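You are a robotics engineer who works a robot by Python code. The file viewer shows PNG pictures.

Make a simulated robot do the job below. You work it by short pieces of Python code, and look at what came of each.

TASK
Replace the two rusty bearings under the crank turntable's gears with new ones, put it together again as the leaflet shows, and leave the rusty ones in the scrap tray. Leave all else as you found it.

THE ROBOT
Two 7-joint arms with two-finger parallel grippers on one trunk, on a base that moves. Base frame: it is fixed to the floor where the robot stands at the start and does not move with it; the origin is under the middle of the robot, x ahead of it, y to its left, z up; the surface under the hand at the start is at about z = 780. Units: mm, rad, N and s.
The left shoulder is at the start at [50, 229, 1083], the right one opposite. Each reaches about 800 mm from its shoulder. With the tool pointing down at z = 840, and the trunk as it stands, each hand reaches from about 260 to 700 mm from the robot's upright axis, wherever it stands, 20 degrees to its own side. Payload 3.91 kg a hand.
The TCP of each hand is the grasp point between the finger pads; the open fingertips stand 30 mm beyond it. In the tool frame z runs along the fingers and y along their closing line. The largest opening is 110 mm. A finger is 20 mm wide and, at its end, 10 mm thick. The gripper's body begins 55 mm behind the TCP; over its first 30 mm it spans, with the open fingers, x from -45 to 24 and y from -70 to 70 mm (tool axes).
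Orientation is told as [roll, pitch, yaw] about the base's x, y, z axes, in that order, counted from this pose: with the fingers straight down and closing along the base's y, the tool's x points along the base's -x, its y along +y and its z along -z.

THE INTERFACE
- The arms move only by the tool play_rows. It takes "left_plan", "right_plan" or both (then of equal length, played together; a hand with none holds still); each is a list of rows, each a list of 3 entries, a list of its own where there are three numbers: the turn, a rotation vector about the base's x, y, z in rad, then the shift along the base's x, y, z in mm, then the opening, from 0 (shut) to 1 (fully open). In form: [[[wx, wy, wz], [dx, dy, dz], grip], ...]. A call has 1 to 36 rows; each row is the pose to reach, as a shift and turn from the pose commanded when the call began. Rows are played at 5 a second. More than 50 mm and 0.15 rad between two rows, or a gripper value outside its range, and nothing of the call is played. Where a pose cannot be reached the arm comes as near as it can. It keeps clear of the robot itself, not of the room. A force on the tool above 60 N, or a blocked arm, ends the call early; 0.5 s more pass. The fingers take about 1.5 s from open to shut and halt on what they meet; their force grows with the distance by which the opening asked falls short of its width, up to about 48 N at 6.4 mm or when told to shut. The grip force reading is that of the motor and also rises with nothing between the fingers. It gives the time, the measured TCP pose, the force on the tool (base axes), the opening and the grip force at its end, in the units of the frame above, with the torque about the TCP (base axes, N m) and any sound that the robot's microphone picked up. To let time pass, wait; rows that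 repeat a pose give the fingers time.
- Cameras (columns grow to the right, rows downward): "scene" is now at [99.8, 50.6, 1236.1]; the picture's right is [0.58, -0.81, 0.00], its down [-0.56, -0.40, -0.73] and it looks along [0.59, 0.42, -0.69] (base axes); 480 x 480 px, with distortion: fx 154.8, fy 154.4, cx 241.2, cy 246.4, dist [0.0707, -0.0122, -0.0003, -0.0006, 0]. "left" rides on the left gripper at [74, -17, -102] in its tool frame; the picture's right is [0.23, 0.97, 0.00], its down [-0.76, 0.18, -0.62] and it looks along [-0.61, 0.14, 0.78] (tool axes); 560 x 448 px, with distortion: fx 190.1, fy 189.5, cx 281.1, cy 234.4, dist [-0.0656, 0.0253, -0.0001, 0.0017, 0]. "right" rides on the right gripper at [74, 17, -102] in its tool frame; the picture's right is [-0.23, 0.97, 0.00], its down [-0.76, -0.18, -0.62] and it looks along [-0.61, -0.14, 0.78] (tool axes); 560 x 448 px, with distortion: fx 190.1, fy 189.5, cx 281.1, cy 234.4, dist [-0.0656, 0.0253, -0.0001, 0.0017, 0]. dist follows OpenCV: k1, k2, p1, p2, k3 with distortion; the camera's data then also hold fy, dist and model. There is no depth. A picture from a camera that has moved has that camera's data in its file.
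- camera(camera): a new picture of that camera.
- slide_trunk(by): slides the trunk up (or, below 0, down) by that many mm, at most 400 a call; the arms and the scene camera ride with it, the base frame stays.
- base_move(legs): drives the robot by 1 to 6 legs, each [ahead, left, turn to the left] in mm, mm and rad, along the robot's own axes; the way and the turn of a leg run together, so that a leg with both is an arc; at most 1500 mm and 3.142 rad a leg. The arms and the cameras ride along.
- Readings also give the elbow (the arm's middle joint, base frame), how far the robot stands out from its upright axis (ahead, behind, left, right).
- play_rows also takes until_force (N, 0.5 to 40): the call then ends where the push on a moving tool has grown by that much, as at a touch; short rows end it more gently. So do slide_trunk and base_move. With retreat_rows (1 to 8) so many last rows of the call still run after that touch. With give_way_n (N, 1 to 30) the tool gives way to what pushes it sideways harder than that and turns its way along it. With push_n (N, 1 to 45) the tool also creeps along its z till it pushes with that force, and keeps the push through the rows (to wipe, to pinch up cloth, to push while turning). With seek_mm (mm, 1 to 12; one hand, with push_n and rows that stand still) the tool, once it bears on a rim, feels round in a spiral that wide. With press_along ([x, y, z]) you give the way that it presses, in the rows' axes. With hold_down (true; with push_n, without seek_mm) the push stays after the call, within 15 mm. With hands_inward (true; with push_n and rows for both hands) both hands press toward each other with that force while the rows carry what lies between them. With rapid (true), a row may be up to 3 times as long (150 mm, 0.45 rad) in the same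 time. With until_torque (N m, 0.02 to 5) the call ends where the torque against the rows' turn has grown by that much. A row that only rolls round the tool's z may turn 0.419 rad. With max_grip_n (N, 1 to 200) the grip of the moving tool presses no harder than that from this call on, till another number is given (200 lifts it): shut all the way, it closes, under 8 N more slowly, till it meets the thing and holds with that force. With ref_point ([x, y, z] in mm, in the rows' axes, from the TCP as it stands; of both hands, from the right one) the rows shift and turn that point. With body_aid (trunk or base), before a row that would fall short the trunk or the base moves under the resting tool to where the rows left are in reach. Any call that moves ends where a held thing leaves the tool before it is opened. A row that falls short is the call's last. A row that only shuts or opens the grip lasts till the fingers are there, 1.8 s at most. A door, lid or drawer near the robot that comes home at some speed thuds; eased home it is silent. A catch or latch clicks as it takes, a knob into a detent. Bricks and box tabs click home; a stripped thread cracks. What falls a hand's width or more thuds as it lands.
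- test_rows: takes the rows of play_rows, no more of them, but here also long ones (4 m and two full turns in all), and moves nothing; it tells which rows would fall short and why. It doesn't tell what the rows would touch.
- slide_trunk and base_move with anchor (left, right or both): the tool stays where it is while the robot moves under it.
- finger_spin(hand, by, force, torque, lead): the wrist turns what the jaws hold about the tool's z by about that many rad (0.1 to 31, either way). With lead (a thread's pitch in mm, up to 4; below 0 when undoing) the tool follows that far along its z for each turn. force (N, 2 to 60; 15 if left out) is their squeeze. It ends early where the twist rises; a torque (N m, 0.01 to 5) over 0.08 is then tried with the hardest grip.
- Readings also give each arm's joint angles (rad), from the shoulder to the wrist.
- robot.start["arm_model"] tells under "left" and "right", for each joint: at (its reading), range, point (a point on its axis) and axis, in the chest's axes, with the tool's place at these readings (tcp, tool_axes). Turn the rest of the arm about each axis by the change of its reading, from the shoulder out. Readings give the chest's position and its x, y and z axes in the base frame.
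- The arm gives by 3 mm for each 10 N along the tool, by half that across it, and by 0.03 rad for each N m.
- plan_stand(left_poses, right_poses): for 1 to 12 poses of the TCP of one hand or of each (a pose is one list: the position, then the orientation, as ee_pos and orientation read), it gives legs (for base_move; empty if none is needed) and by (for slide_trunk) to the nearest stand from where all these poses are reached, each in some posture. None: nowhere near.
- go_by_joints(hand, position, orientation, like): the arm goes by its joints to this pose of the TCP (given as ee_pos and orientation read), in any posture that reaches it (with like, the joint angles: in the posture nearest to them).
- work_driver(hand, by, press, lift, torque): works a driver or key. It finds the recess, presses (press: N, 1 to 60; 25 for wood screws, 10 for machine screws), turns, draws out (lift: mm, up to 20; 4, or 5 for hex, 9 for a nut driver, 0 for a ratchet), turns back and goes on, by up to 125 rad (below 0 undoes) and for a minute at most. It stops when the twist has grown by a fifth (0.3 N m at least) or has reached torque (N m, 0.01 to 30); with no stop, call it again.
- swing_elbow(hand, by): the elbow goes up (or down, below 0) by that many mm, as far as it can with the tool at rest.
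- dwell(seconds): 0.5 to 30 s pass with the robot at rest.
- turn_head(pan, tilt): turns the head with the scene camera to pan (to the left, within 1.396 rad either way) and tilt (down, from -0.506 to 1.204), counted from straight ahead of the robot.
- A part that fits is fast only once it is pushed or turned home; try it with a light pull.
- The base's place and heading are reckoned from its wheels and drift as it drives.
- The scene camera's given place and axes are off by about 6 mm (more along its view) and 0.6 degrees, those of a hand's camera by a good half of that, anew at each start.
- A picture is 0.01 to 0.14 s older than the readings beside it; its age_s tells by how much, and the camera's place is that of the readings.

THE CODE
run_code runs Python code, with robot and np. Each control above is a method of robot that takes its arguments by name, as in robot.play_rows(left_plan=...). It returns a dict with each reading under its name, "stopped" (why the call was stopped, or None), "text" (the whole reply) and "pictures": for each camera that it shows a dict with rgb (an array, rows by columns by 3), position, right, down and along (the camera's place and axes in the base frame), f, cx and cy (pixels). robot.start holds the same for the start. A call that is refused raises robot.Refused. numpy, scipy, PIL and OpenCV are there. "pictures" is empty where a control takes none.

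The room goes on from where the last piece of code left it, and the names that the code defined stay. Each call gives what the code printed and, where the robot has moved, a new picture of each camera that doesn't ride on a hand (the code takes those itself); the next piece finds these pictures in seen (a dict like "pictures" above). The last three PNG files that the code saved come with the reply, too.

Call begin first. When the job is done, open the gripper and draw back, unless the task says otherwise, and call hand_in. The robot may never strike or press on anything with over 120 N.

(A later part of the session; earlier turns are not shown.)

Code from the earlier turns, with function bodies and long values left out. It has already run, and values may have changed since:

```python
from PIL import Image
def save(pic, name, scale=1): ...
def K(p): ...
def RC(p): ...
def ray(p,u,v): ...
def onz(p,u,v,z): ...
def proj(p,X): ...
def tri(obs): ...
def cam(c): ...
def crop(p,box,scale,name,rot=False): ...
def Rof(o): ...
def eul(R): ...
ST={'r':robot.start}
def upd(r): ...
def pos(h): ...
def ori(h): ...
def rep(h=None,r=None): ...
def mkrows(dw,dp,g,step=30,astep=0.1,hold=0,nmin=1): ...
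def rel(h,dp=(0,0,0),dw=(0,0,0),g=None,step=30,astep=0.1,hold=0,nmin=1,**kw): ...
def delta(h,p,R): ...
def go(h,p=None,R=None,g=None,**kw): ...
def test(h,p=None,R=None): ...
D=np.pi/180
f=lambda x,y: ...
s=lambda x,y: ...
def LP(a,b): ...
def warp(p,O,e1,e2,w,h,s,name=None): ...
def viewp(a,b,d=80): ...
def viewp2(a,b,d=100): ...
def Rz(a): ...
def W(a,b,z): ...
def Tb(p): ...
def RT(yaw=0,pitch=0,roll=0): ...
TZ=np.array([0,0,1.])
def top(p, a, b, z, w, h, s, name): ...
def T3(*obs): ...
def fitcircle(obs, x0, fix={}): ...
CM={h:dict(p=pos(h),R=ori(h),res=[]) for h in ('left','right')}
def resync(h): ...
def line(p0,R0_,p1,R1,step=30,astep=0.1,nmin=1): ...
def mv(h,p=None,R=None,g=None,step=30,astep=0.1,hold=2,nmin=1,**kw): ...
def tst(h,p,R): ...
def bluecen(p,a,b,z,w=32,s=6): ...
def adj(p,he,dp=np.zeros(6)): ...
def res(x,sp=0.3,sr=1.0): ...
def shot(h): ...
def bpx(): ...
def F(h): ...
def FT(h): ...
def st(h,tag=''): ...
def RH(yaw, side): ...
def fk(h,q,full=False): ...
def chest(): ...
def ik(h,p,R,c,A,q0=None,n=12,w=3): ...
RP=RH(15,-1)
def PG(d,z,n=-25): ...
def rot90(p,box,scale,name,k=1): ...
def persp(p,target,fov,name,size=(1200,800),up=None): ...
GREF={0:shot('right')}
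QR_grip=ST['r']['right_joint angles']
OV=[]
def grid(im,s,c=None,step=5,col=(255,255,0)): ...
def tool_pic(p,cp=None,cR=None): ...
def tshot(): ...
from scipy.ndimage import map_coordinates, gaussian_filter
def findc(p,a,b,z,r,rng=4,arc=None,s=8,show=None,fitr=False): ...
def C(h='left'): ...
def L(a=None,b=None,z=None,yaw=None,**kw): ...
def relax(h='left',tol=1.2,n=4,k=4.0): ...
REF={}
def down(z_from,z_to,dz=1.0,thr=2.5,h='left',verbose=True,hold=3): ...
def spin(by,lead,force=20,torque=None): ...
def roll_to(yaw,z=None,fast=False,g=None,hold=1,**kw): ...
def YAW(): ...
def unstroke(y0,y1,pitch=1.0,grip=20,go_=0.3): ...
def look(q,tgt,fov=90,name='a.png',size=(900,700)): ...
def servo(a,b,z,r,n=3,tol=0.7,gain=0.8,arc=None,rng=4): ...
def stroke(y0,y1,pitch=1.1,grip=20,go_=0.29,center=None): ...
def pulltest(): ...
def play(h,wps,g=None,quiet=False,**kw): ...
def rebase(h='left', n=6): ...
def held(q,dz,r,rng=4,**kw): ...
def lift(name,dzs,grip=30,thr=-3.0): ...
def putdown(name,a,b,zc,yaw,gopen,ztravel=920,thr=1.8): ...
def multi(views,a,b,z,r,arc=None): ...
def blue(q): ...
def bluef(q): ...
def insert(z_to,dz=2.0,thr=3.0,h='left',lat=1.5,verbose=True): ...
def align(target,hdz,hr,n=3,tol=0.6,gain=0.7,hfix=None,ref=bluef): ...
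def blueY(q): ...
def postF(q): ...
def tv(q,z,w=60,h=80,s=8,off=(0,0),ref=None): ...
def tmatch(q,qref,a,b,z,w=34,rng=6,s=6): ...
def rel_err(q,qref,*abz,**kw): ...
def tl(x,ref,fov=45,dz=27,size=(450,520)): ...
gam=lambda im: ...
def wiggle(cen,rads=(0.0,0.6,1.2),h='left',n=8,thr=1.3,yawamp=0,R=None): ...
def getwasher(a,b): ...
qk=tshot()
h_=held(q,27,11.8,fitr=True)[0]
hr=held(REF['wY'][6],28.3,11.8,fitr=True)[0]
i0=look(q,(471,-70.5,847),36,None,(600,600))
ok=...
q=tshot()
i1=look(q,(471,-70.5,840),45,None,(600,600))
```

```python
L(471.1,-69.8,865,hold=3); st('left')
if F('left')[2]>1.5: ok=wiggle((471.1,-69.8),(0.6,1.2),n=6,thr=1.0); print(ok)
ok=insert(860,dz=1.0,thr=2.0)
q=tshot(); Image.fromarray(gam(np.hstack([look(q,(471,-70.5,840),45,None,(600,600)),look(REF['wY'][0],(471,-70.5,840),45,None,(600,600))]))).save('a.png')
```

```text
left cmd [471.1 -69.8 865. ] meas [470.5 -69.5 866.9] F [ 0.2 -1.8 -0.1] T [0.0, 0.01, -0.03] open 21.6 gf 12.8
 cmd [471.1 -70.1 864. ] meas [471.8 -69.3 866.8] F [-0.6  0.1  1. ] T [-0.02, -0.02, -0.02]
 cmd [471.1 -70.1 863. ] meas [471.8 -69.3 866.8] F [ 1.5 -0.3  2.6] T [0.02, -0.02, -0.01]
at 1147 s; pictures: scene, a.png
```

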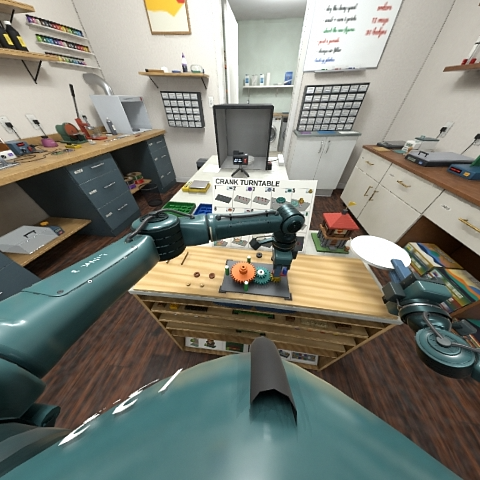

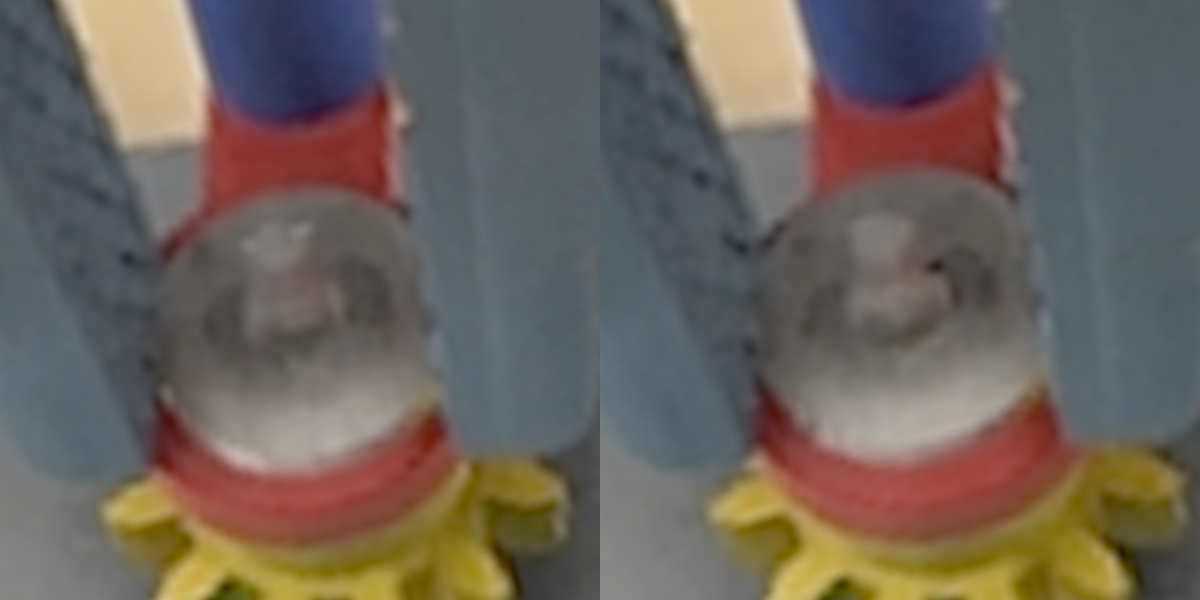

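```python
L(z=864.3,hold=2); mv('left',g=0.27,hold=4); L(z=890,step=8,hold=1); qk=tshot(); L(z=915,step=12,hold=0); roll_to(0,fast=True); L(520,-20,915)
print(ST['r']['chest position'],ST['r']['left_joint angles'],Tb(ST['r']['left_elbow']),CM['left']['last'])
tst('left',W(584.5,-8.5,824),RT(0)); tst('left',W(571.4,-70.4,824),RT(0)); tst('left',W(571.4,-70.4,900),RT(0))
c,A=chest()
for dz in (0,-30,-60):
    print(dz,[(round(s_[0],2),np.round(s_[1],2).tolist()) for s_ in ik('left',W(571.4,-70.4,824),RT(0),c+TZ*dz,A,q0=ST['r']['left_joint angles'],n=1)])
Image.fromarray(gam(look(qk,(471,-70.5,840),70,None))).save('a.png')
```

```text
[-0.2, 164.3, 1120.5] [1.457, 0.063, -1.433, 1.15, 1.41, -1.642, 1.066] [ 359.2  232.9 1089.2] [-0.8 -0.8  2.6  0.8 -3.9  1. ]
every row is in reach
every row is in reach
every row is in reach
0 []
-30 [(np.float64(0.06), [1.43, -0.35, -1.6, 0.36, 1.5, -1.45, 0.7])]
-60 [(np.float64(0.09), [1.49, -0.31, -1.62, 0.43, 1.56, -1.49, 0.74])]
at 1154 s; pictures: scene, a.png
```

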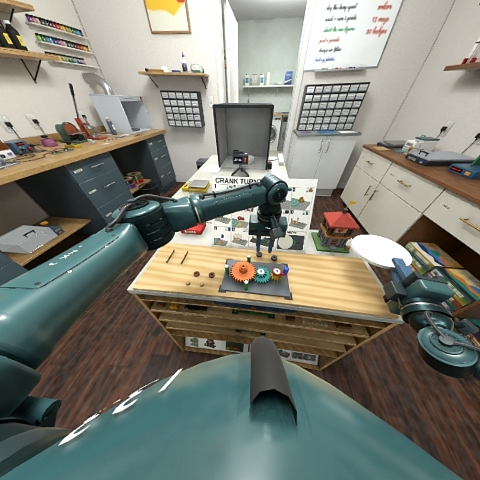

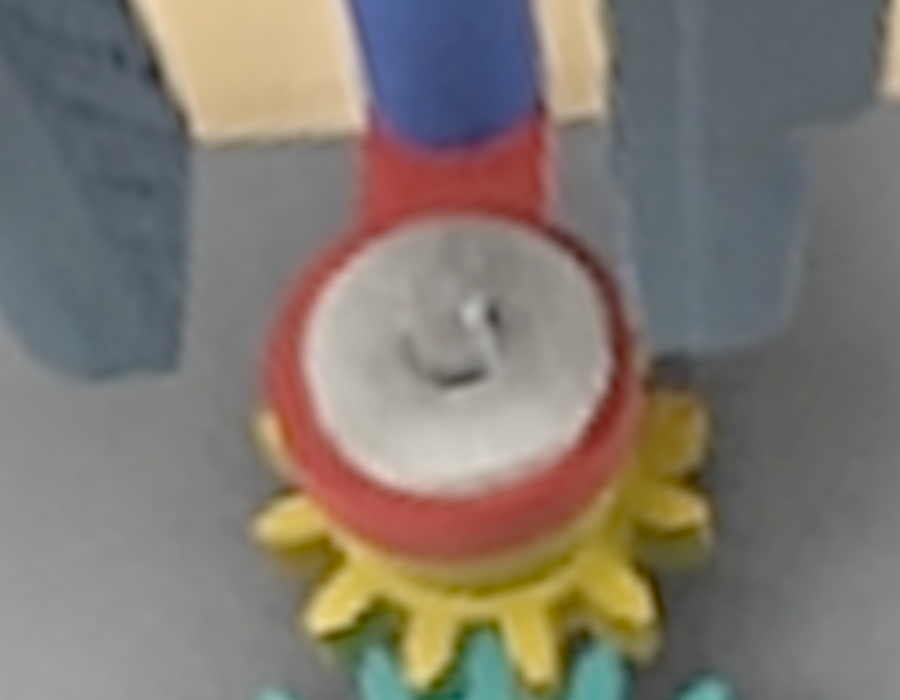

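```python
r=upd(robot.slide_trunk(by=-45,anchor='both')); print(r['stopped'],r['chest position'],r['left_joint angles'],r['right_joint angles']); st('left'); st('right')
rebase('left'); rebase('right'); st('right')
def getnut(a,b):
    L(a,b,905,yaw=0,g=0.33,hold=0); L(z=850,step=14); q=servo(a,b,805,12.4,n=2,gain=0.6,arc=[(-20,200)]); L(z=825.5,step=5,hold=3); q=servo(a,b,805,12.4,n=2,gain=0.6,tol=1.0,arc=[(-20,200)]); st('left')
    mv('left',g=0.0,hold=7,max_grip_n=30); st('left','grip'); zg=Tb(pos('left'))[2]; L(z=838,step=3,hold=1); L(z=905,step=14,hold=1); q=tshot(); h_=held(q,zg-805,12.4,fitr=True,arc=[(-20,200)])[0]; print('held',h_,zg); return h_,zg,q
hn,zg,q=getnut(584.5,-8.5)
Image.fromarray(gam(np.hstack([tv(q,20,50,50,10),tv(REF['capT']['held'],20,50,50,10,ref=q),tv(REF['capT'][0],20,50,50,10,ref=q)]))).save('a.png')
```

```text
None [-0.3, 164.2, 1078.8] [1.522, 0.058, -1.389, 1.147, 1.447, -1.712, 1.068] [0.979, 1.562, -1.599, 2.361, -0.684, -1.131, 0.463]
 left cmd [520. -20. 915.] meas [519.5 -20.5 917.7] F [0.6 0.2 0.8] T [0.01, -0.01, 0.0] open 29.6 gf 0.0
 right cmd [ 440. -370.  935.] meas [ 440.3 -368.2  934.2] F [ 0.1 -0.4 -1. ] T [0.02, 0.08, 0.0] open 9.3 gf 47.8
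rebase [-0.4 -0.2 -2.4 -0.9 -0.9 -0.2] [0.7 0.9 0.9 0.9 1.3 1.5]
rebase [-1.4 -0.9  0.8  0.5  2.   1. ] [0.7 0.8 1.  0.8 2.5 0.6]
 right cmd [ 438.8 -368.7  934.8] meas [ 439.  -369.9  934.2] F [ 0.1  0.4 -1.3] T [0.05, 0.07, -0.03] open 9.3 gf 47.6
servo cmd [584.5  -8.5 850. ] err [-2.2 -0.3]
servo cmd [583.2  -8.7 850. ] err [-0.7 -0.9]
servo cmd [582.8  -9.2 825.5] err [-0.3  0.3]
 left cmd [582.8  -9.2 825.5] meas [581.8  -8.4 826.7] F [-0.1 -0.1 -0.4] T [0.0, -0.03, -0.01] open 36.6 gf 0.1
grip left cmd [582.8  -9.2 825.5] meas [581.8  -8.5 826.4] F [-0.4 -0.4  0.4] T [0.03, -0.02, -0.02] open 24.5 gf 27.0
held [ 0.6  0.3 12.4] 826.4
at 1176 s; pictures: scene, a.png
```

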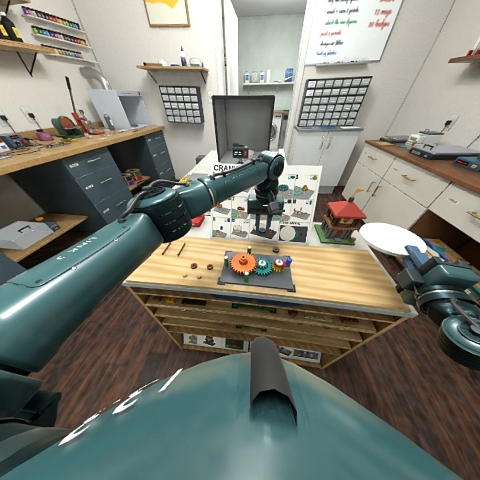

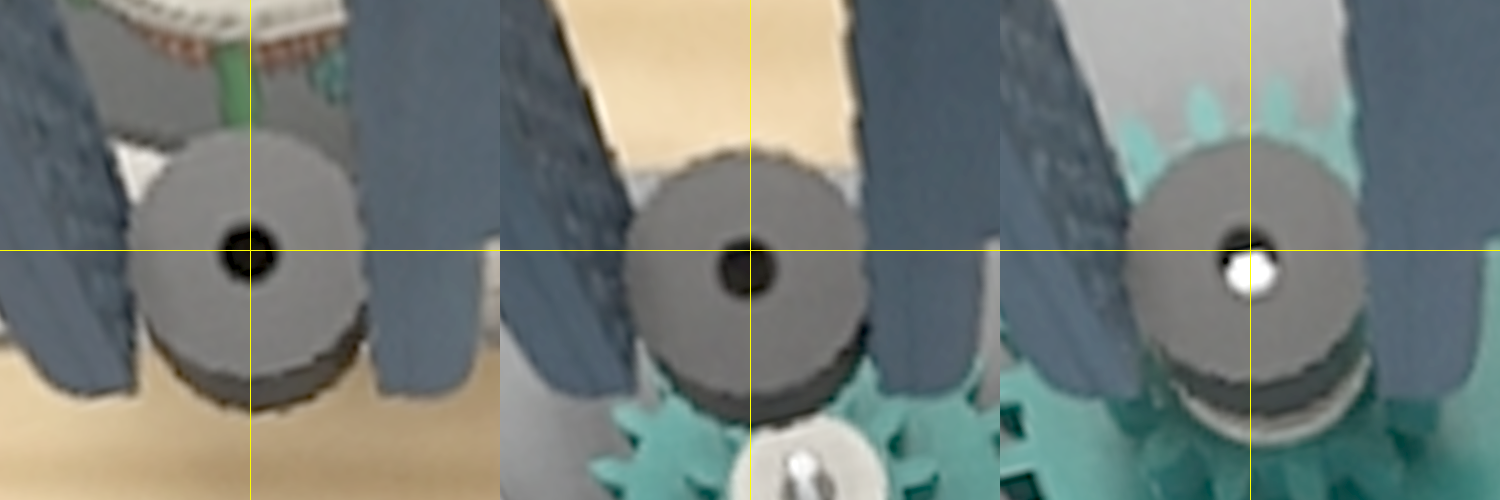

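```python
x=REF['capT'][0]; c=Tb(x['cp']); h0=held(x,20.5,12.4,arc=[(-20,200)])[0]; print(h0,postF(x)-c[:2]-h0[:2])
L(490,-16.5,905,hold=0); L(z=877,step=10,hold=3); qo=tshot(); ew=findc(qo,470,-16.5,830.5,11.8,arc=[(150,390)])[0]; print('washer',ew,'post-washer',postF(qo)-ew[:2])
L(ew[0]-hn[0],ew[1]-hn[1],877,step=10,hold=3)
for i in range(4):
    q=tshot(); d,mx=tmatch(q,qo,440,-16.5,817,w=26); err=ew[:2]+d-C()[:2]-hn[:2]; print(C(),'err',err,mx,'post',postF(q)-C()[:2]-hn[:2])
    if np.linalg.norm(err)<0.5 or i==3: break
    L(C()[0]+0.6*err[0],C()[1]+0.6*err[1],hold=3)
ok=insert(865,dz=1.0,thr=2.0)
Image.fromarray(gam(look(tshot(),(470,-16.5,840),60,None))).save('a.png')
```

```text
[-0.5  0.5 12.4] [-57.3  45.6]
washer [469.6 -17.1  11.8] post-washer [-57.6  46. ]
[469.  -17.4 877. ] err [-0.5  0.5] 0.9101316332817078 post [-58.1  46.5]
[468.7 -17.1 877. ] err [-0.5  0.7] 0.9083430171012878 post [-58.2  46.6]
[468.3 -16.6 877. ] err [ 0.3 -0.6] 0.9135209918022156 post [-57.3  45.2]
[468.5 -17.  877. ] err [-0.7 -0.4] 0.9155269265174866 post [-58.3  45.3]
 cmd [468.5 -17.  876. ] meas [469.  -15.8 878.1] F [ 0.2 -0.   0. ] T [-0.01, -0.02, 0.0]
 cmd [468.5 -17.  875. ] meas [469.6 -18.1 876.7] F [ 0.5 -0.6  0.3] T [0.0, 0.0, 0.01]
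 cmd [468.5 -17.  874. ] meas [468.6 -17.6 875.6] F [0.4 0.2 0.4] T [-0.01, 0.0, 0.01]
 cmd [468.5 -17.  873. ] meas [467.4 -18.5 874.8] F [ 0.7 -0.5 -0.1] T [0.01, 0.02, 0.02]
 cmd [468.5 -17.  872. ] meas [469.2 -17.  873.1] F [ 0.8 -0.9  0.3] T [-0.0, -0.02, 0.01]
 cmd [468.5 -17.  871. ] meas [468.7 -16.2 871.5] F [ 0.1 -0.2 -0.1] T [0.01, -0.01, -0.02]
 cmd [468.5 -17.  870. ] meas [468.6 -16.3 871.5] F [-0.3 -0.  -0.7] T [0.02, 0.03, -0.04]
 cmd [468.5 -17.  869. ] meas [468.4 -16.5 869.7] F [ 1.9 -0.  -1.4] T [-0.06, -0.08, 0.0]
 cmd [468.8 -17.  868. ] meas [468.4 -16.5 869.7] F [ 2.9 -0.4  0.8] T [-0.06, -0.06, 0.01]
 cmd [469.3 -17.  867. ] meas [468.4 -16.4 869.7] F [ 1.6 -2.8  1.7] T [-0.06, -0.02, 0.01]
 cmd [469.6 -17.5 866. ] meas [468.5 -16.5 869.7] F [-3.1  0.3  4.3] T [-0.12, -0.02, -0.05]
at 1192 s; pictures: scene, a.png
```

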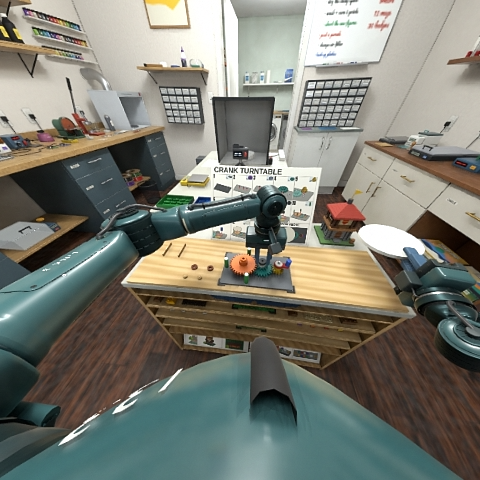

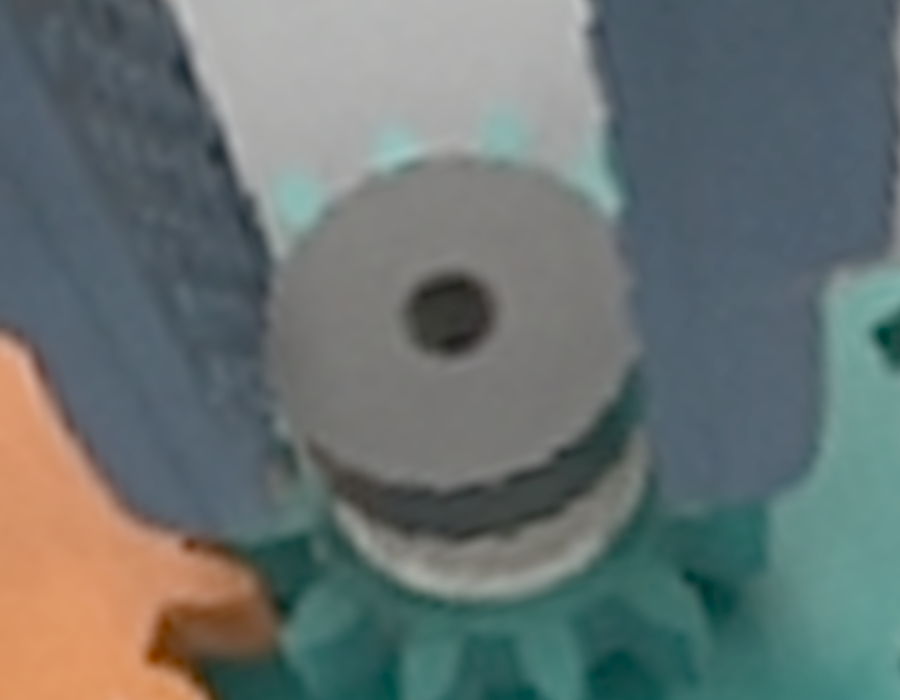

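```python
L(469.1,-17.2,866.8,hold=2); st('left')
for yaw in (-50,-100,-150,-205):
    roll_to(yaw,z=C()[2]-0.15,hold=3); st('left',yaw)
    if np.linalg.norm(FT('left')[:2])>3: relax(tol=3,n=1,k=6)
    if abs(ST['r']['left_wrist_torque'][2])>0.25: break
z=C()[2]; L(z=z+4.5,hold=4); st('left','pull'); L(z=z+1,hold=3); st('left'); print(ST['r']['left_joint angles'])
```

```text
left cmd [469.1 -17.2 866.8] meas [468.5 -16.4 869.7] F [-2.1  1.1  5.3] T [-0.1, -0.03, -0.03] open 24.4 gf 26.9
-50 left cmd [469.1 -17.2 866.6] meas [470.1 -15.4 870.2] F [0.4 3.9 5.2] T [-0.02, 0.09, 0.02] open 24.4 gf 26.0
relax left cmd [469.2 -16.6 866.6] meas [470.1 -15.4 870.2] F [-1.   1.5  4.3] T [-0.07, 0.05, -0.02] open 24.4 gf 26.3
-100 left cmd [469.2 -16.6 866.5] meas [470.1 -15.3 868.3] F [2.9 1.8 5.3] T [0.06, 0.02, 0.0] open 24.4 gf 26.8
relax left cmd [469.6 -16.2 866.5] meas [470.1 -15.3 868.3] F [ 2.6 -0.8  3.8] T [0.03, -0.03, -0.02] open 24.4 gf 26.4
-150 left cmd [469.6 -16.2 866.4] meas [471.  -15.5 868.6] F [4.3 0.8 5. ] T [0.1, -0.1, 0.0] open 24.4 gf 26.9
relax left cmd [470.4 -16.1 866.4] meas [471.  -15.4 868.6] F [ 5.3 -2.8  2.4] T [0.04, -0.07, 0.04] open 24.4 gf 26.5
-205 left cmd [470.4 -16.1 866.2] meas [471.9 -18.2 869.7] F [ 3.8 -1.6  5.2] T [-0.16, -0.03, 0.0] open 24.3 gf 26.7
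relax left cmd [471.  -16.4 866.2] meas [471.9 -18.2 869.7] F [ 2.9 -1.3  2.3] T [-0.16, -0.04, -0.02] open 24.3 gf 27.0
pull left cmd [471.  -16.4 870.7] meas [471.7 -18.  870.1] F [ 3.6 -3.2 -4.8] T [-0.18, -0.11, -0.03] open 24.3 gf 25.8
 left cmd [471.  -16.4 867.2] meas [471.9 -18.  869.8] F [ 3.4 -1.7  0.1] T [-0.18, -0.01, -0.03] open 24.3 gf 26.4
[1.478, 0.159, -1.515, 1.417, 1.468, -1.592, -2.332]
at 1208 s; pictures: scene
```

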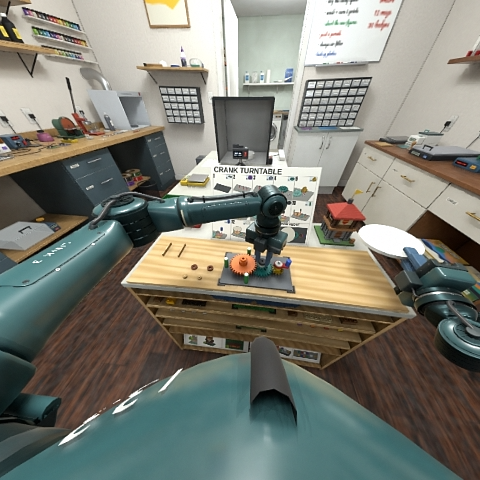

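```python
def tstroke(y0,y1,cen,pitch=1.1,grip=18,go_=0.3):
    mv('left',g=go_,hold=3); L(cen[0],cen[1],hold=0); roll_to(y0,fast=True,hold=1)
    mv('left',g=0.0,hold=4,max_grip_n=grip)
    n=int(np.ceil(abs(y1-y0)/95)); out=[]
    for i in range(1,n+1):
        r=roll_to(y0+(y1-y0)*i/n,z=C()[2]+pitch*(y1-y0)/n/360,hold=2); tz=r['left_wrist_torque'][2]
        print('  yaw',round(YAW()),'z',round(C()[2],1),'F',FT('left'),'Tz',tz,'meas',Tb(pos('left')),r['left_opening'])
        if tz>0.1 or r['stopped']: return True
    return False
for k in range(4):
    if tstroke(90,-180,(470.1,-16.8)): print('snug',k); break
```

```text
yaw 0 z 866.9 F [-0.1  0.3  0.2] Tz -0.02 meas [470.1 -16.3 868.4] 24.2
  yaw -90 z 866.6 F [-0.6 -0.5  1.7] Tz 0.04 meas [470.3 -16.3 868.2] 24.2
  yaw -180 z 866.4 F [ 0.4 -2.2  3.4] Tz -0.01 meas [470.3 -16.4 867.9] 24.2
  yaw 0 z 866.1 F [-1.2  0.5  0.1] Tz 0.03 meas [469.8 -16.7 868.3] 24.0
  yaw -90 z 865.8 F [ 1.2 -3.9 -1.4] Tz 0.07 meas [470.6 -17.2 867.2] 24.0
  yaw -180 z 865.6 F [-0.5 -0.7  0.4] Tz 0.04 meas [470.7 -17.5 867. ] 24.1
  yaw 0 z 865.3 F [ 0.7  0.4 -0.9] Tz 0.01 meas [470.7 -16.  864.8] 24.4
  yaw -90 z 865.0 F [-0.7  0.6  0.3] Tz 0.0 meas [471.5 -17.8 865.1] 24.4
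  yaw -180 z 864.7 F [-0.5  1.4  0. ] Tz 0.01 meas [471.4 -18.1 864.9] 24.4
  yaw 0 z 864.5 F [ 3.2 -2.4  0.5] Tz 0.02 meas [470.5 -18.1 866.8] 23.9
  yaw -90 z 864.2 F [ 0.7 -4.   0. ] Tz -0.01 meas [471.1 -18.2 864.1] 23.9
  yaw -180 z 863.9 F [-3.1 -0.1  2.6] Tz 0.0 meas [469.3 -17.  864.4] 23.9
at 1276 s; pictures: scene
```

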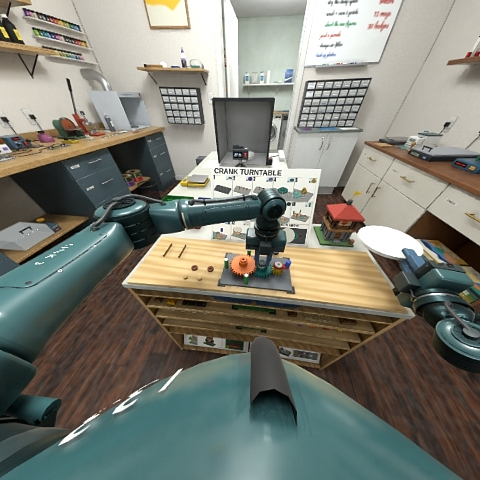

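```python
def tighten(y0,y1,cen,target=0.29,go_=0.3):
    mv('left',g=go_,hold=3); L(cen[0],cen[1],hold=0); roll_to(y0,fast=True,hold=1)
    mv('left',g=0.0,hold=5,max_grip_n=200); relax(tol=2.5,n=2,k=6); y=y0; tz=0
    while y>y1:
        y=max(y1,y-(12 if tz<0.07 else 3)); r=roll_to(y,z=C()[2]-(0.03 if tz<0.07 else 0),hold=3); tz=r['left_wrist_torque'][2]
        print('  yaw',round(y),'F',FT('left'),'Tz',tz,r['left_opening'])
        if tz>=target or r['stopped']: return True
    return False
ok=tighten(90,-200,(470.2,-16.9)); print(ok)
```

```text
yaw 78 F [ 0.1 -3.1 -0.5] Tz -0.02 23.5
  yaw 66 F [-1.8  0.1  2.9] Tz 0.05 23.5
  yaw 54 F [-2.9  0.2  0.1] Tz -0.01 23.5
  yaw 42 F [-1.8  0.5 -0.9] Tz 0.01 23.5
  yaw 30 F [ 1.1 -2.9  2.5] Tz -0.01 23.5
  yaw 18 F [0.2 0.1 3.5] Tz 0.01 23.5
  yaw 6 F [-1.9 -0.1  2.8] Tz 0.0 23.5
  yaw -6 F [-1.9  0.  -0.3] Tz 0.0 23.5
  yaw -18 F [-3.   2.3  1. ] Tz 0.0 23.5
  yaw -30 F [-1.1  1.8  2.9] Tz -0.01 23.5
  yaw -42 F [-0.9  1.5  3.3] Tz 0.04 23.5
  yaw -54 F [-0.2  2.7  1.1] Tz 0.11 23.5
  yaw -57 F [2.8 0.9 0.8] Tz 0.2 23.5
  yaw -60 F [-0.3  2.9  0.3] Tz 0.21 23.5
  yaw -63 F [ 0.8  1.4 -0.4] Tz 0.24 23.5
  yaw -66 F [ 0.1  0.9 -0.1] Tz 0.29 23.5
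True
at 1299 s; pictures: scene
```

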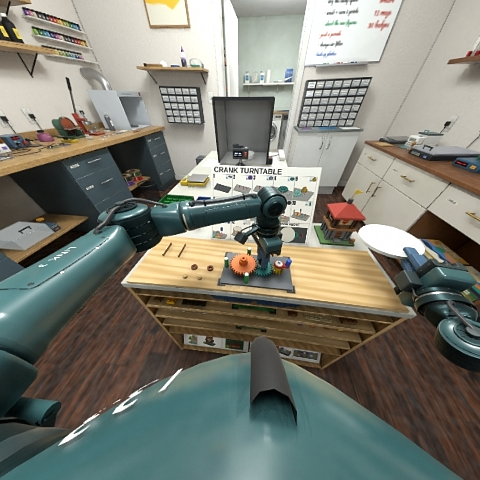

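```python
roll_to(-68,hold=4); st('left'); mv('left',g=0.33,hold=4); L(z=905,step=12,hold=0); roll_to(0,fast=True)
L(540,-60,905); print(ST['r']['chest position']); 
if tst('left',W(571.4,-70.4,824),RT(0)) and tst('left',W(573,-72,905),RT(0)):
    hn,zg,q=getnut(570.5,-70.4)
    Image.fromarray(gam(tv(q,20,50,50,10))).save('a.png')
```

```text
left cmd [470.2 -16.9 863.5] meas [470.5 -17.2 865.6] F [ 1.6  0.4 -0.9] T [0.0, 0.15, 0.28] open 23.5 gf 48.7
[-1.2, 164.7, 1084.9]
every row is in reach
every row is in reach
servo cmd [570.5 -70.4 850. ] err [ 0.6 -1.5]
servo cmd [570.9 -71.3 850. ] err [-1.  -0.3]
servo cmd [570.3 -71.4 825.5] err [-0.6 -0.6]
 left cmd [570.3 -71.4 825.5] meas [570.6 -71.  825.9] F [1.1 0.6 0.6] T [-0.01, -0.01, -0.02] open 36.8 gf 0.1
grip left cmd [570.3 -71.4 825.5] meas [570.8 -71.  825.9] F [-0.7 -0.1  0.2] T [0.0, 0.01, -0.02] open 24.4 gf 27.5
held [-0.3  0.6 12.2] 825.9
at 1316 s; pictures: scene, a.png
```

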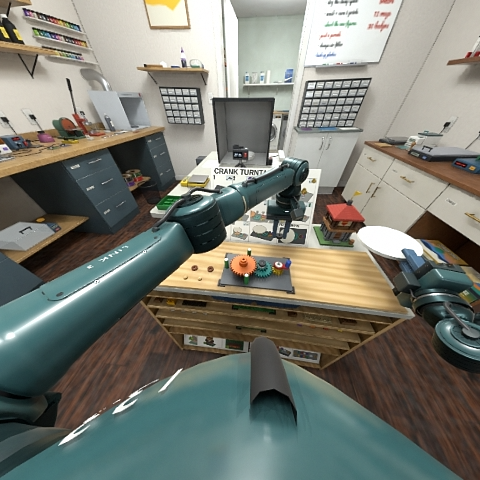

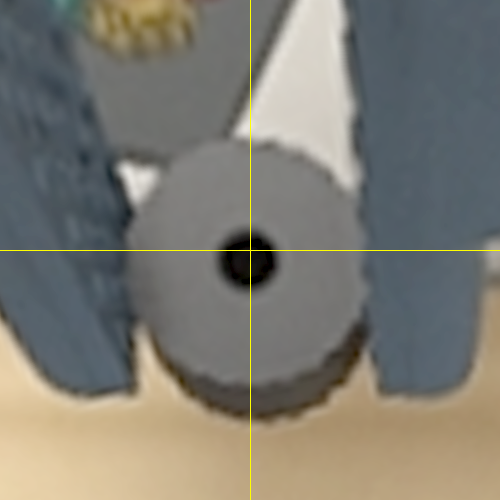

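```python
L(471,-70.5,912,hold=0); roll_to(-90); L(471,-90,912,hold=0) if False else None
def nutT(q): return findc(q,470,-16.5,844,12.4,fitr=True)[0]
L(z=888,step=8,hold=3)
h_=np.array([hn[1],-hn[0]])
for i in range(5):
    q=tshot(); e=nutT(q); err=e[:2]+np.array([0.4,-54.0])-C()[:2]-h_; print(C(),e,'err',err)
    if np.linalg.norm(err)<0.5 or i==4: break
    L(C()[0]+0.6*err[0],C()[1]+0.6*err[1],hold=3)
i0=findc(q,470,-16.5,844,12.4,fitr=True)[1]
ok=insert(873,dz=1.0,thr=2.0)
Image.fromarray(gam(look(tshot(),(471,-70.5,848),70,None))).save('a.png'); Image.fromarray(i0).save('b.png')
```

```text
[471.  -70.5 888. ] [470.8 -17.3  12.4] err [-0.4 -1.1]
[470.8 -71.1 888. ] [470.5 -17.9  12.4] err [-0.4 -1. ]
[470.5 -71.8 888. ] [470.9 -17.   12.5] err [0.3 0.5]
[470.6 -71.4 888. ] [470.1 -16.8  12.5] err [-0.8  0.4]
[470.2 -71.2 888. ] [469.5 -16.4  12.3] err [-0.9  0.5]
 cmd [470.2 -71.2 887. ] meas [471.5 -72.8 888.8] F [-0.3  0.2 -0.4] T [0.03, 0.04, 0.0]
 cmd [470.2 -71.2 886. ] meas [473.  -71.6 887.8] F [ 0.2  0.4 -0.6] T [0.01, -0.01, 0.01]
 cmd [470.2 -71.2 885. ] meas [471.1 -71.2 886.2] F [0.1 0.4 0.2] T [-0.0, -0.01, 0.01]
 cmd [470.2 -71.2 884. ] meas [470.9 -72.6 884.6] F [-0.1 -0.7 -0.2] T [0.05, -0.0, 0.01]
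 cmd [470.2 -71.2 883. ] meas [470.9 -71.3 883.7] F [-0.  -0.5  0.5] T [0.02, -0.02, 0.02]
 cmd [470.2 -71.2 882. ] meas [470.9 -71.3 883.8] F [ 0.3 -0.2 -0.2] T [-0.02, -0.01, 0.02]
 cmd [470.2 -71.2 881. ] meas [470.4 -71.6 882.8] F [ 1.  -0.2  1.3] T [0.01, -0.01, 0.02]
 cmd [470.2 -71.2 880. ] meas [470.1 -71.4 882.6] F [2.3 0.9 2. ] T [0.02, -0.11, 0.01]
 cmd [470.6 -71.1 879. ] meas [471.7 -71.2 879.6] F [0.6 0.3 0. ] T [0.03, -0.04, 0.01]
 cmd [470.6 -71.1 878. ] meas [471.8 -71.2 879.7] F [-0.3  1.   0.4] T [0.02, -0.0, 0.0]
 cmd [470.6 -71.1 877. ] meas [471.2 -71.7 878.8] F [-0.7  0.4  0.8] T [0.03, -0.03, 0.03]
 cmd [470.6 -71.1 876. ] meas [471.2 -71.7 878.8] F [0.1 0.4 3.4] T [0.02, -0.0, 0.04]
at 1335 s; pictures: scene, a.png, b.png
```

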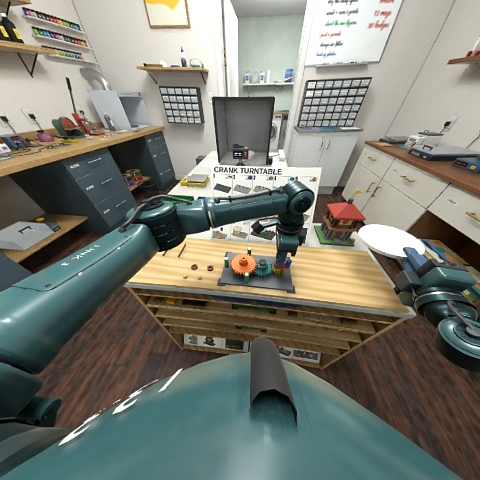

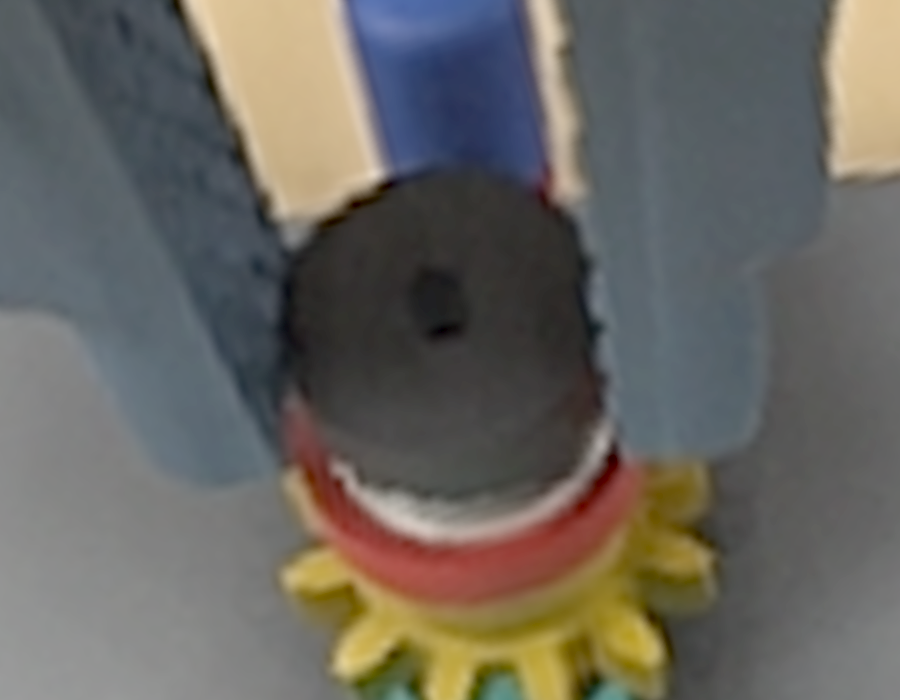

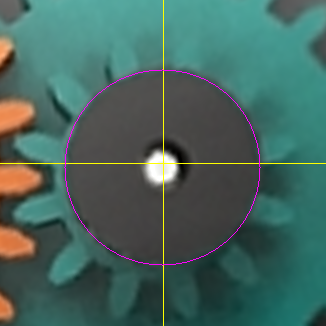

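```python
roll_to(-47,hold=3); st('left'); roll_to(-90,z=C()[2]-0.15,hold=2); st('left'); roll_to(-133,z=C()[2]-0.15,hold=3); st('left')
z=C()[2]; L(z=z+4.5,hold=4); st('left','pull'); caught=F('left')[2]<-2; L(z=z+(1 if caught else 0),hold=3); st('left'); print(caught)
```

```text
left cmd [470.6 -71.1 876. ] meas [470.5 -71.8 877.5] F [ 0.1 -1.6  0.9] T [-0.01, -0.02, -0.16] open 23.8 gf 25.7
 left cmd [470.6 -71.1 875.9] meas [470.7 -71.7 877.4] F [-0.1  0.2  1. ] T [0.0, 0.0, 0.03] open 23.8 gf 25.8
 left cmd [470.6 -71.1 875.7] meas [470.6 -71.8 877.3] F [ 2.3 -0.1 -0.1] T [-0.02, -0.04, -0.02] open 23.8 gf 24.8
pull left cmd [470.6 -71.1 880.2] meas [470.8 -71.1 879.8] F [ 0.3  1.7 -5.1] T [-0.1, -0.07, 0.03] open 23.8 gf 25.4
 left cmd [470.6 -71.1 876.7] meas [470.7 -72.  878. ] F [-0.4 -1.7 -1.9] T [0.05, -0.02, 0.0] open 23.8 gf 25.4
True
at 1343 s; pictures: scene
```

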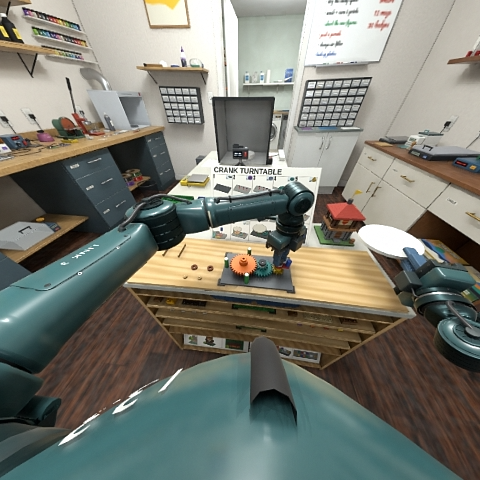

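```python
deg=86
for k in range(14):
    r=stroke(-46,-134,grip=18,center=(471.0,-71.2)); deg+=88
    if r['stopped'] or r['left_wrist_torque'][2]>0.1 or np.linalg.norm(F('left'))>10: break
print(deg/360); Image.fromarray(gam(look(tshot(),(471,-70.5,845),90,None))).save('a.png')
```

```text
z 876.4 F [-0.2 -0.4  1. ] Tz 0.04 meas [472.4 -73.5 877.4] 24.4
z 876.2 F [ 1.  -1.4  1.5] Tz -0.03 meas [470.  -71.6 878.3] 24.4
z 875.9 F [ 0.   1.  -1.3] Tz 0.0 meas [471.5 -69.3 878. ] 24.4
z 875.6 F [-0.6  0.2  0.3] Tz -0.01 meas [471.6 -69.9 877.7] 24.7
z 875.4 F [-0.   0.7 -0.2] Tz 0.01 meas [470.8 -71.7 875.6] 25.0
z 875.1 F [0.7 2.5 2.9] Tz -0.04 meas [471.6 -71.  877.1] 24.9
z 874.8 F [ 0.5 -1.9  2.8] Tz 0.05 meas [470.7 -71.6 876.4] 25.0
z 874.5 F [-0.2 -0.5 -0.4] Tz -0.01 meas [471.2 -72.2 875.7] 24.9
z 874.3 F [-0.4 -1.1  0. ] Tz -0.05 meas [471.1 -72.5 875.4] 24.8
z 874.0 F [-0.7 -0.9  0.5] Tz 0.03 meas [470.1 -72.3 875.3] 24.6
z 873.7 F [-1.   0.6  0.8] Tz 0.02 meas [471.6 -71.7 874.8] 24.4
z 873.5 F [-0.2 -0.7  1.7] Tz 0.03 meas [471.5 -71.7 874.7] 24.4
z 873.2 F [-0.7 -0.4  0.7] Tz 0.01 meas [471.5 -70.6 874.7] 24.1
z 872.9 F [-0.7  0.8 -0.8] Tz 0.01 meas [471.  -71.3 872.9] 24.5
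3.661111111111111
at 1436 s; pictures: scene, a.png
```

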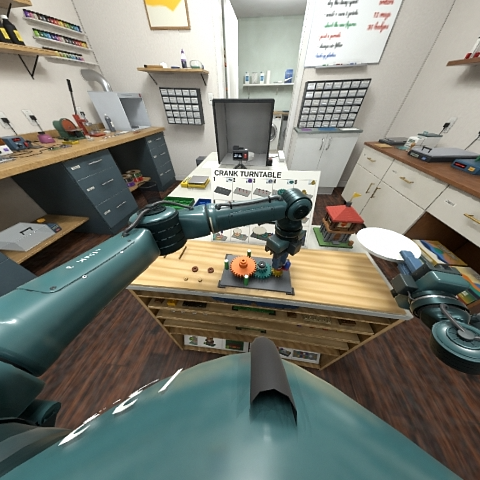

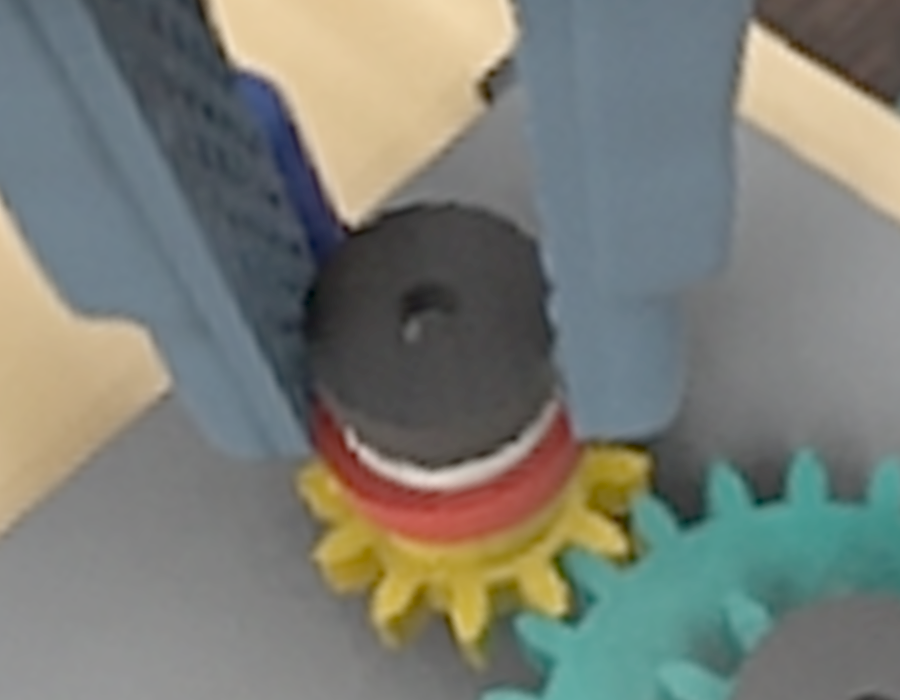

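```python
for k in range(3):
    ok=tighten(-46,-134,(471.0,-71.2),go_=0.29); print(ok)
    if ok: break
```

```text
yaw -58 F [-0.7 -0.1  0.5] Tz 0.02 23.7
  yaw -70 F [-1.  -0.6  2.9] Tz 0.02 23.7
  yaw -82 F [-0.3 -0.1  2.3] Tz -0.03 23.7
  yaw -94 F [0.2 0.4 0.2] Tz 0.0 23.7
  yaw -106 F [ 0.3 -0.3  2.9] Tz -0.01 23.7
  yaw -118 F [-1.6 -0.7  3.5] Tz 0.04 23.7
  yaw -130 F [ 0.1 -0.3  2.4] Tz 0.02 23.7
  yaw -134 F [-0.3  0.1  3.6] Tz 0.04 23.7
False
  yaw -58 F [-4.1  1.2 -0.4] Tz 0.05 24.1
  yaw -70 F [-1.8 -0.4  0.2] Tz 0.21 24.1
  yaw -73 F [-0.8  0.3  0.1] Tz 0.26 24.1
  yaw -76 F [-1.   0.7  0.6] Tz 0.28 24.1
  yaw -79 F [-1.6 -0.2  0.6] Tz 0.25 24.1
  yaw -82 F [-0.5 -0.5 -0.2] Tz 0.29 24.1
True
at 1461 s; pictures: scene
```

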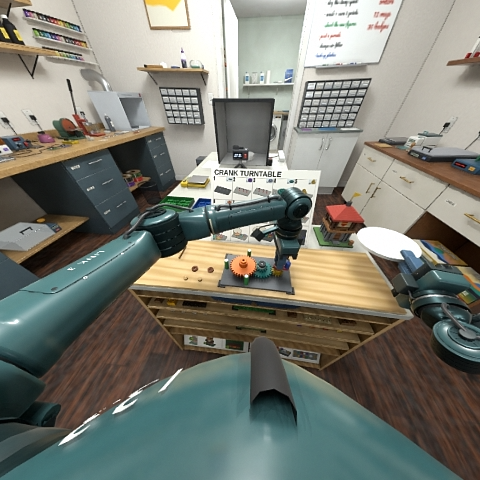

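```python
mv('left',g=0.31,hold=4); L(z=925,step=12,hold=0); roll_to(0,fast=True); L(520,-20,930,g=1.0,hold=3); PH2=shot('left')
Image.fromarray(np.vstack([top(PH2,471,-10,828,240,110,5.5,None),top(OV[1],471,-10,828,240,110,5.5,None)])).save('a.png')
L(520,50,930,hold=3); PH3=shot('left')
def phase(q,a,b,z,r0,r1,n,rng=3):
    # tooth phase (deg) and best centre of a gear from the n-th harmonic
    w=2*(r1+rng+2); s=6; im=top(q,a,b,z,w,w,s,None).astype(float); g=im[...,0]-im[...,2]; t=np.linspace(0,2*np.pi,720,endpoint=False); best=None
    for u in np.arange(-rng,rng+.1,0.5):
        for v in np.arange(-rng,rng+.1,0.5):
            p_=np.mean([map_coordinates(g,[(w/2+v-r*np.sin(t))*s,(w/2+u+r*np.cos(t))*s],order=1) for r in np.linspace(r0,r1,3)],0)
            c_=np.mean(p_*np.exp(-1j*n*t))
            if best is None or abs(c_)>abs(best[0]): best=(c_,a-v,b-u)
    return round(float(-np.angle(best[0])/n/D),2),best[1:],round(abs(best[0]),1)
print(phase(OV[0],470,46,828,44,46.5,30),phase(PH3,470,46,828,44,46.5,30))
```

```text
(0.43, (np.float64(470.0), np.float64(47.0)), np.float64(33.5)) (0.12, (np.float64(471.0), np.float64(47.5)), np.float64(33.2))
at 1468 s; pictures: scene, a.png
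```

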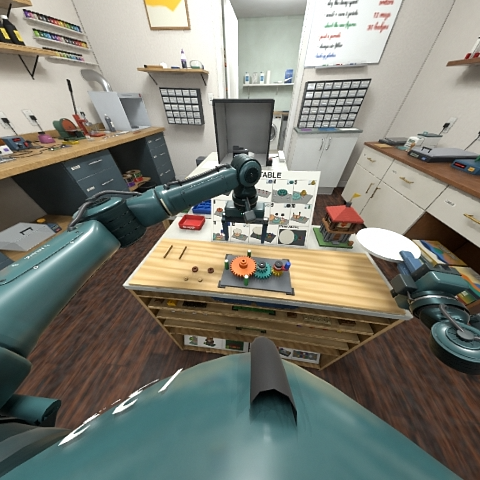

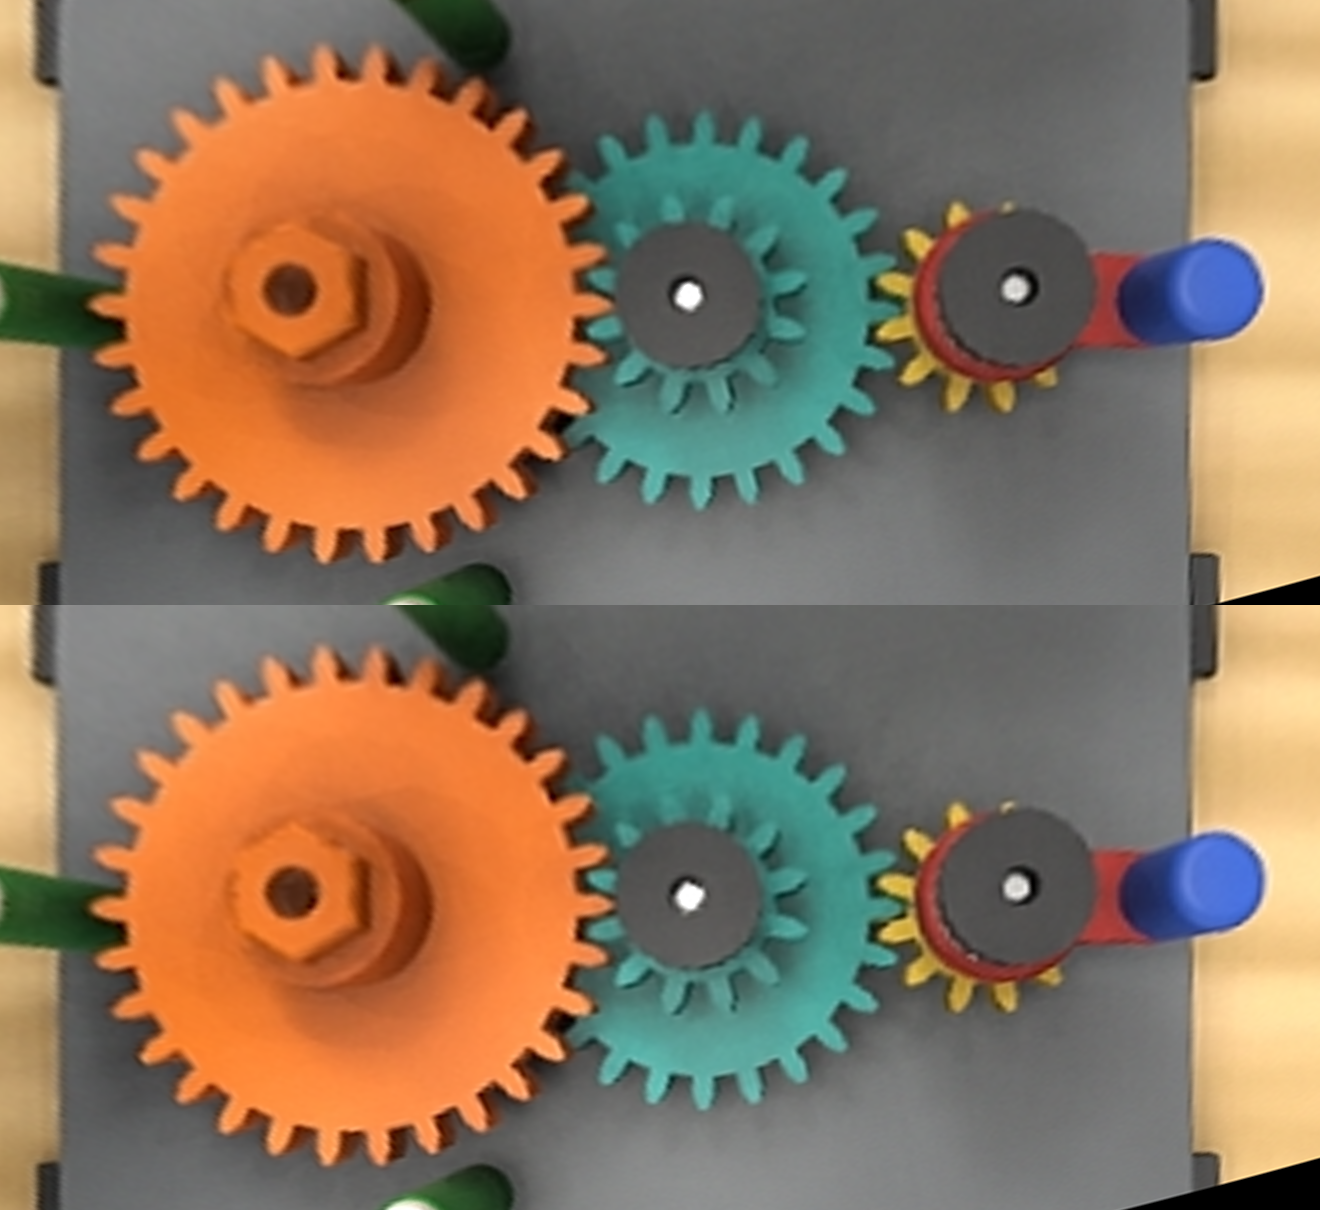

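```python
L(480,260,960,hold=0)
if tst('right',W(430,-60,945),RP):
    mv('right',W(430,-60,945),RP,step=20,astep=0.05,hold=0)
    if tst('right',PG(-72,935),RP) and tst('right',PG(-72,849),RP):
        mv('right',PG(-72,935),step=15,hold=1); mv('right',PG(-72,879),step=10,hold=3); st('right'); print(ST['r']['right_joint angles'],QR_grip,Tb(ST['r']['right_elbow']))
        g30=shot('right'); L(470,110,960,hold=3); gl=shot('left')
        def raw(p,box=(130,20,430,260),s=2.5):
            im=Image.fromarray(np.asarray(p['rgb']).astype(np.uint8)).crop(box); return np.array(im.resize((int(im.width*s),int(im.height*s)),Image.BICUBIC).rotate(90,expand=True))
        Image.fromarray(np.hstack([raw(g30),raw(GREF[30])])).save('a.png')
```

```text
every row is in reach
every row is in reach
every row is in reach
 right cmd [409.4   4.7 879. ] meas [411.1   5.3 877.6] F [ 1.  -0.4 -0.1] T [-0.06, 0.07, -0.04] open 9.3 gf 47.9
[0.838, 0.443, -1.723, 2.114, -0.813, -1.482, 0.026] [1.014, 0.419, -1.754, 2.229, -0.653, -1.599, -0.007] [ 264.6 -342.2  901.7]
at 1479 s; pictures: scene, a.png
```

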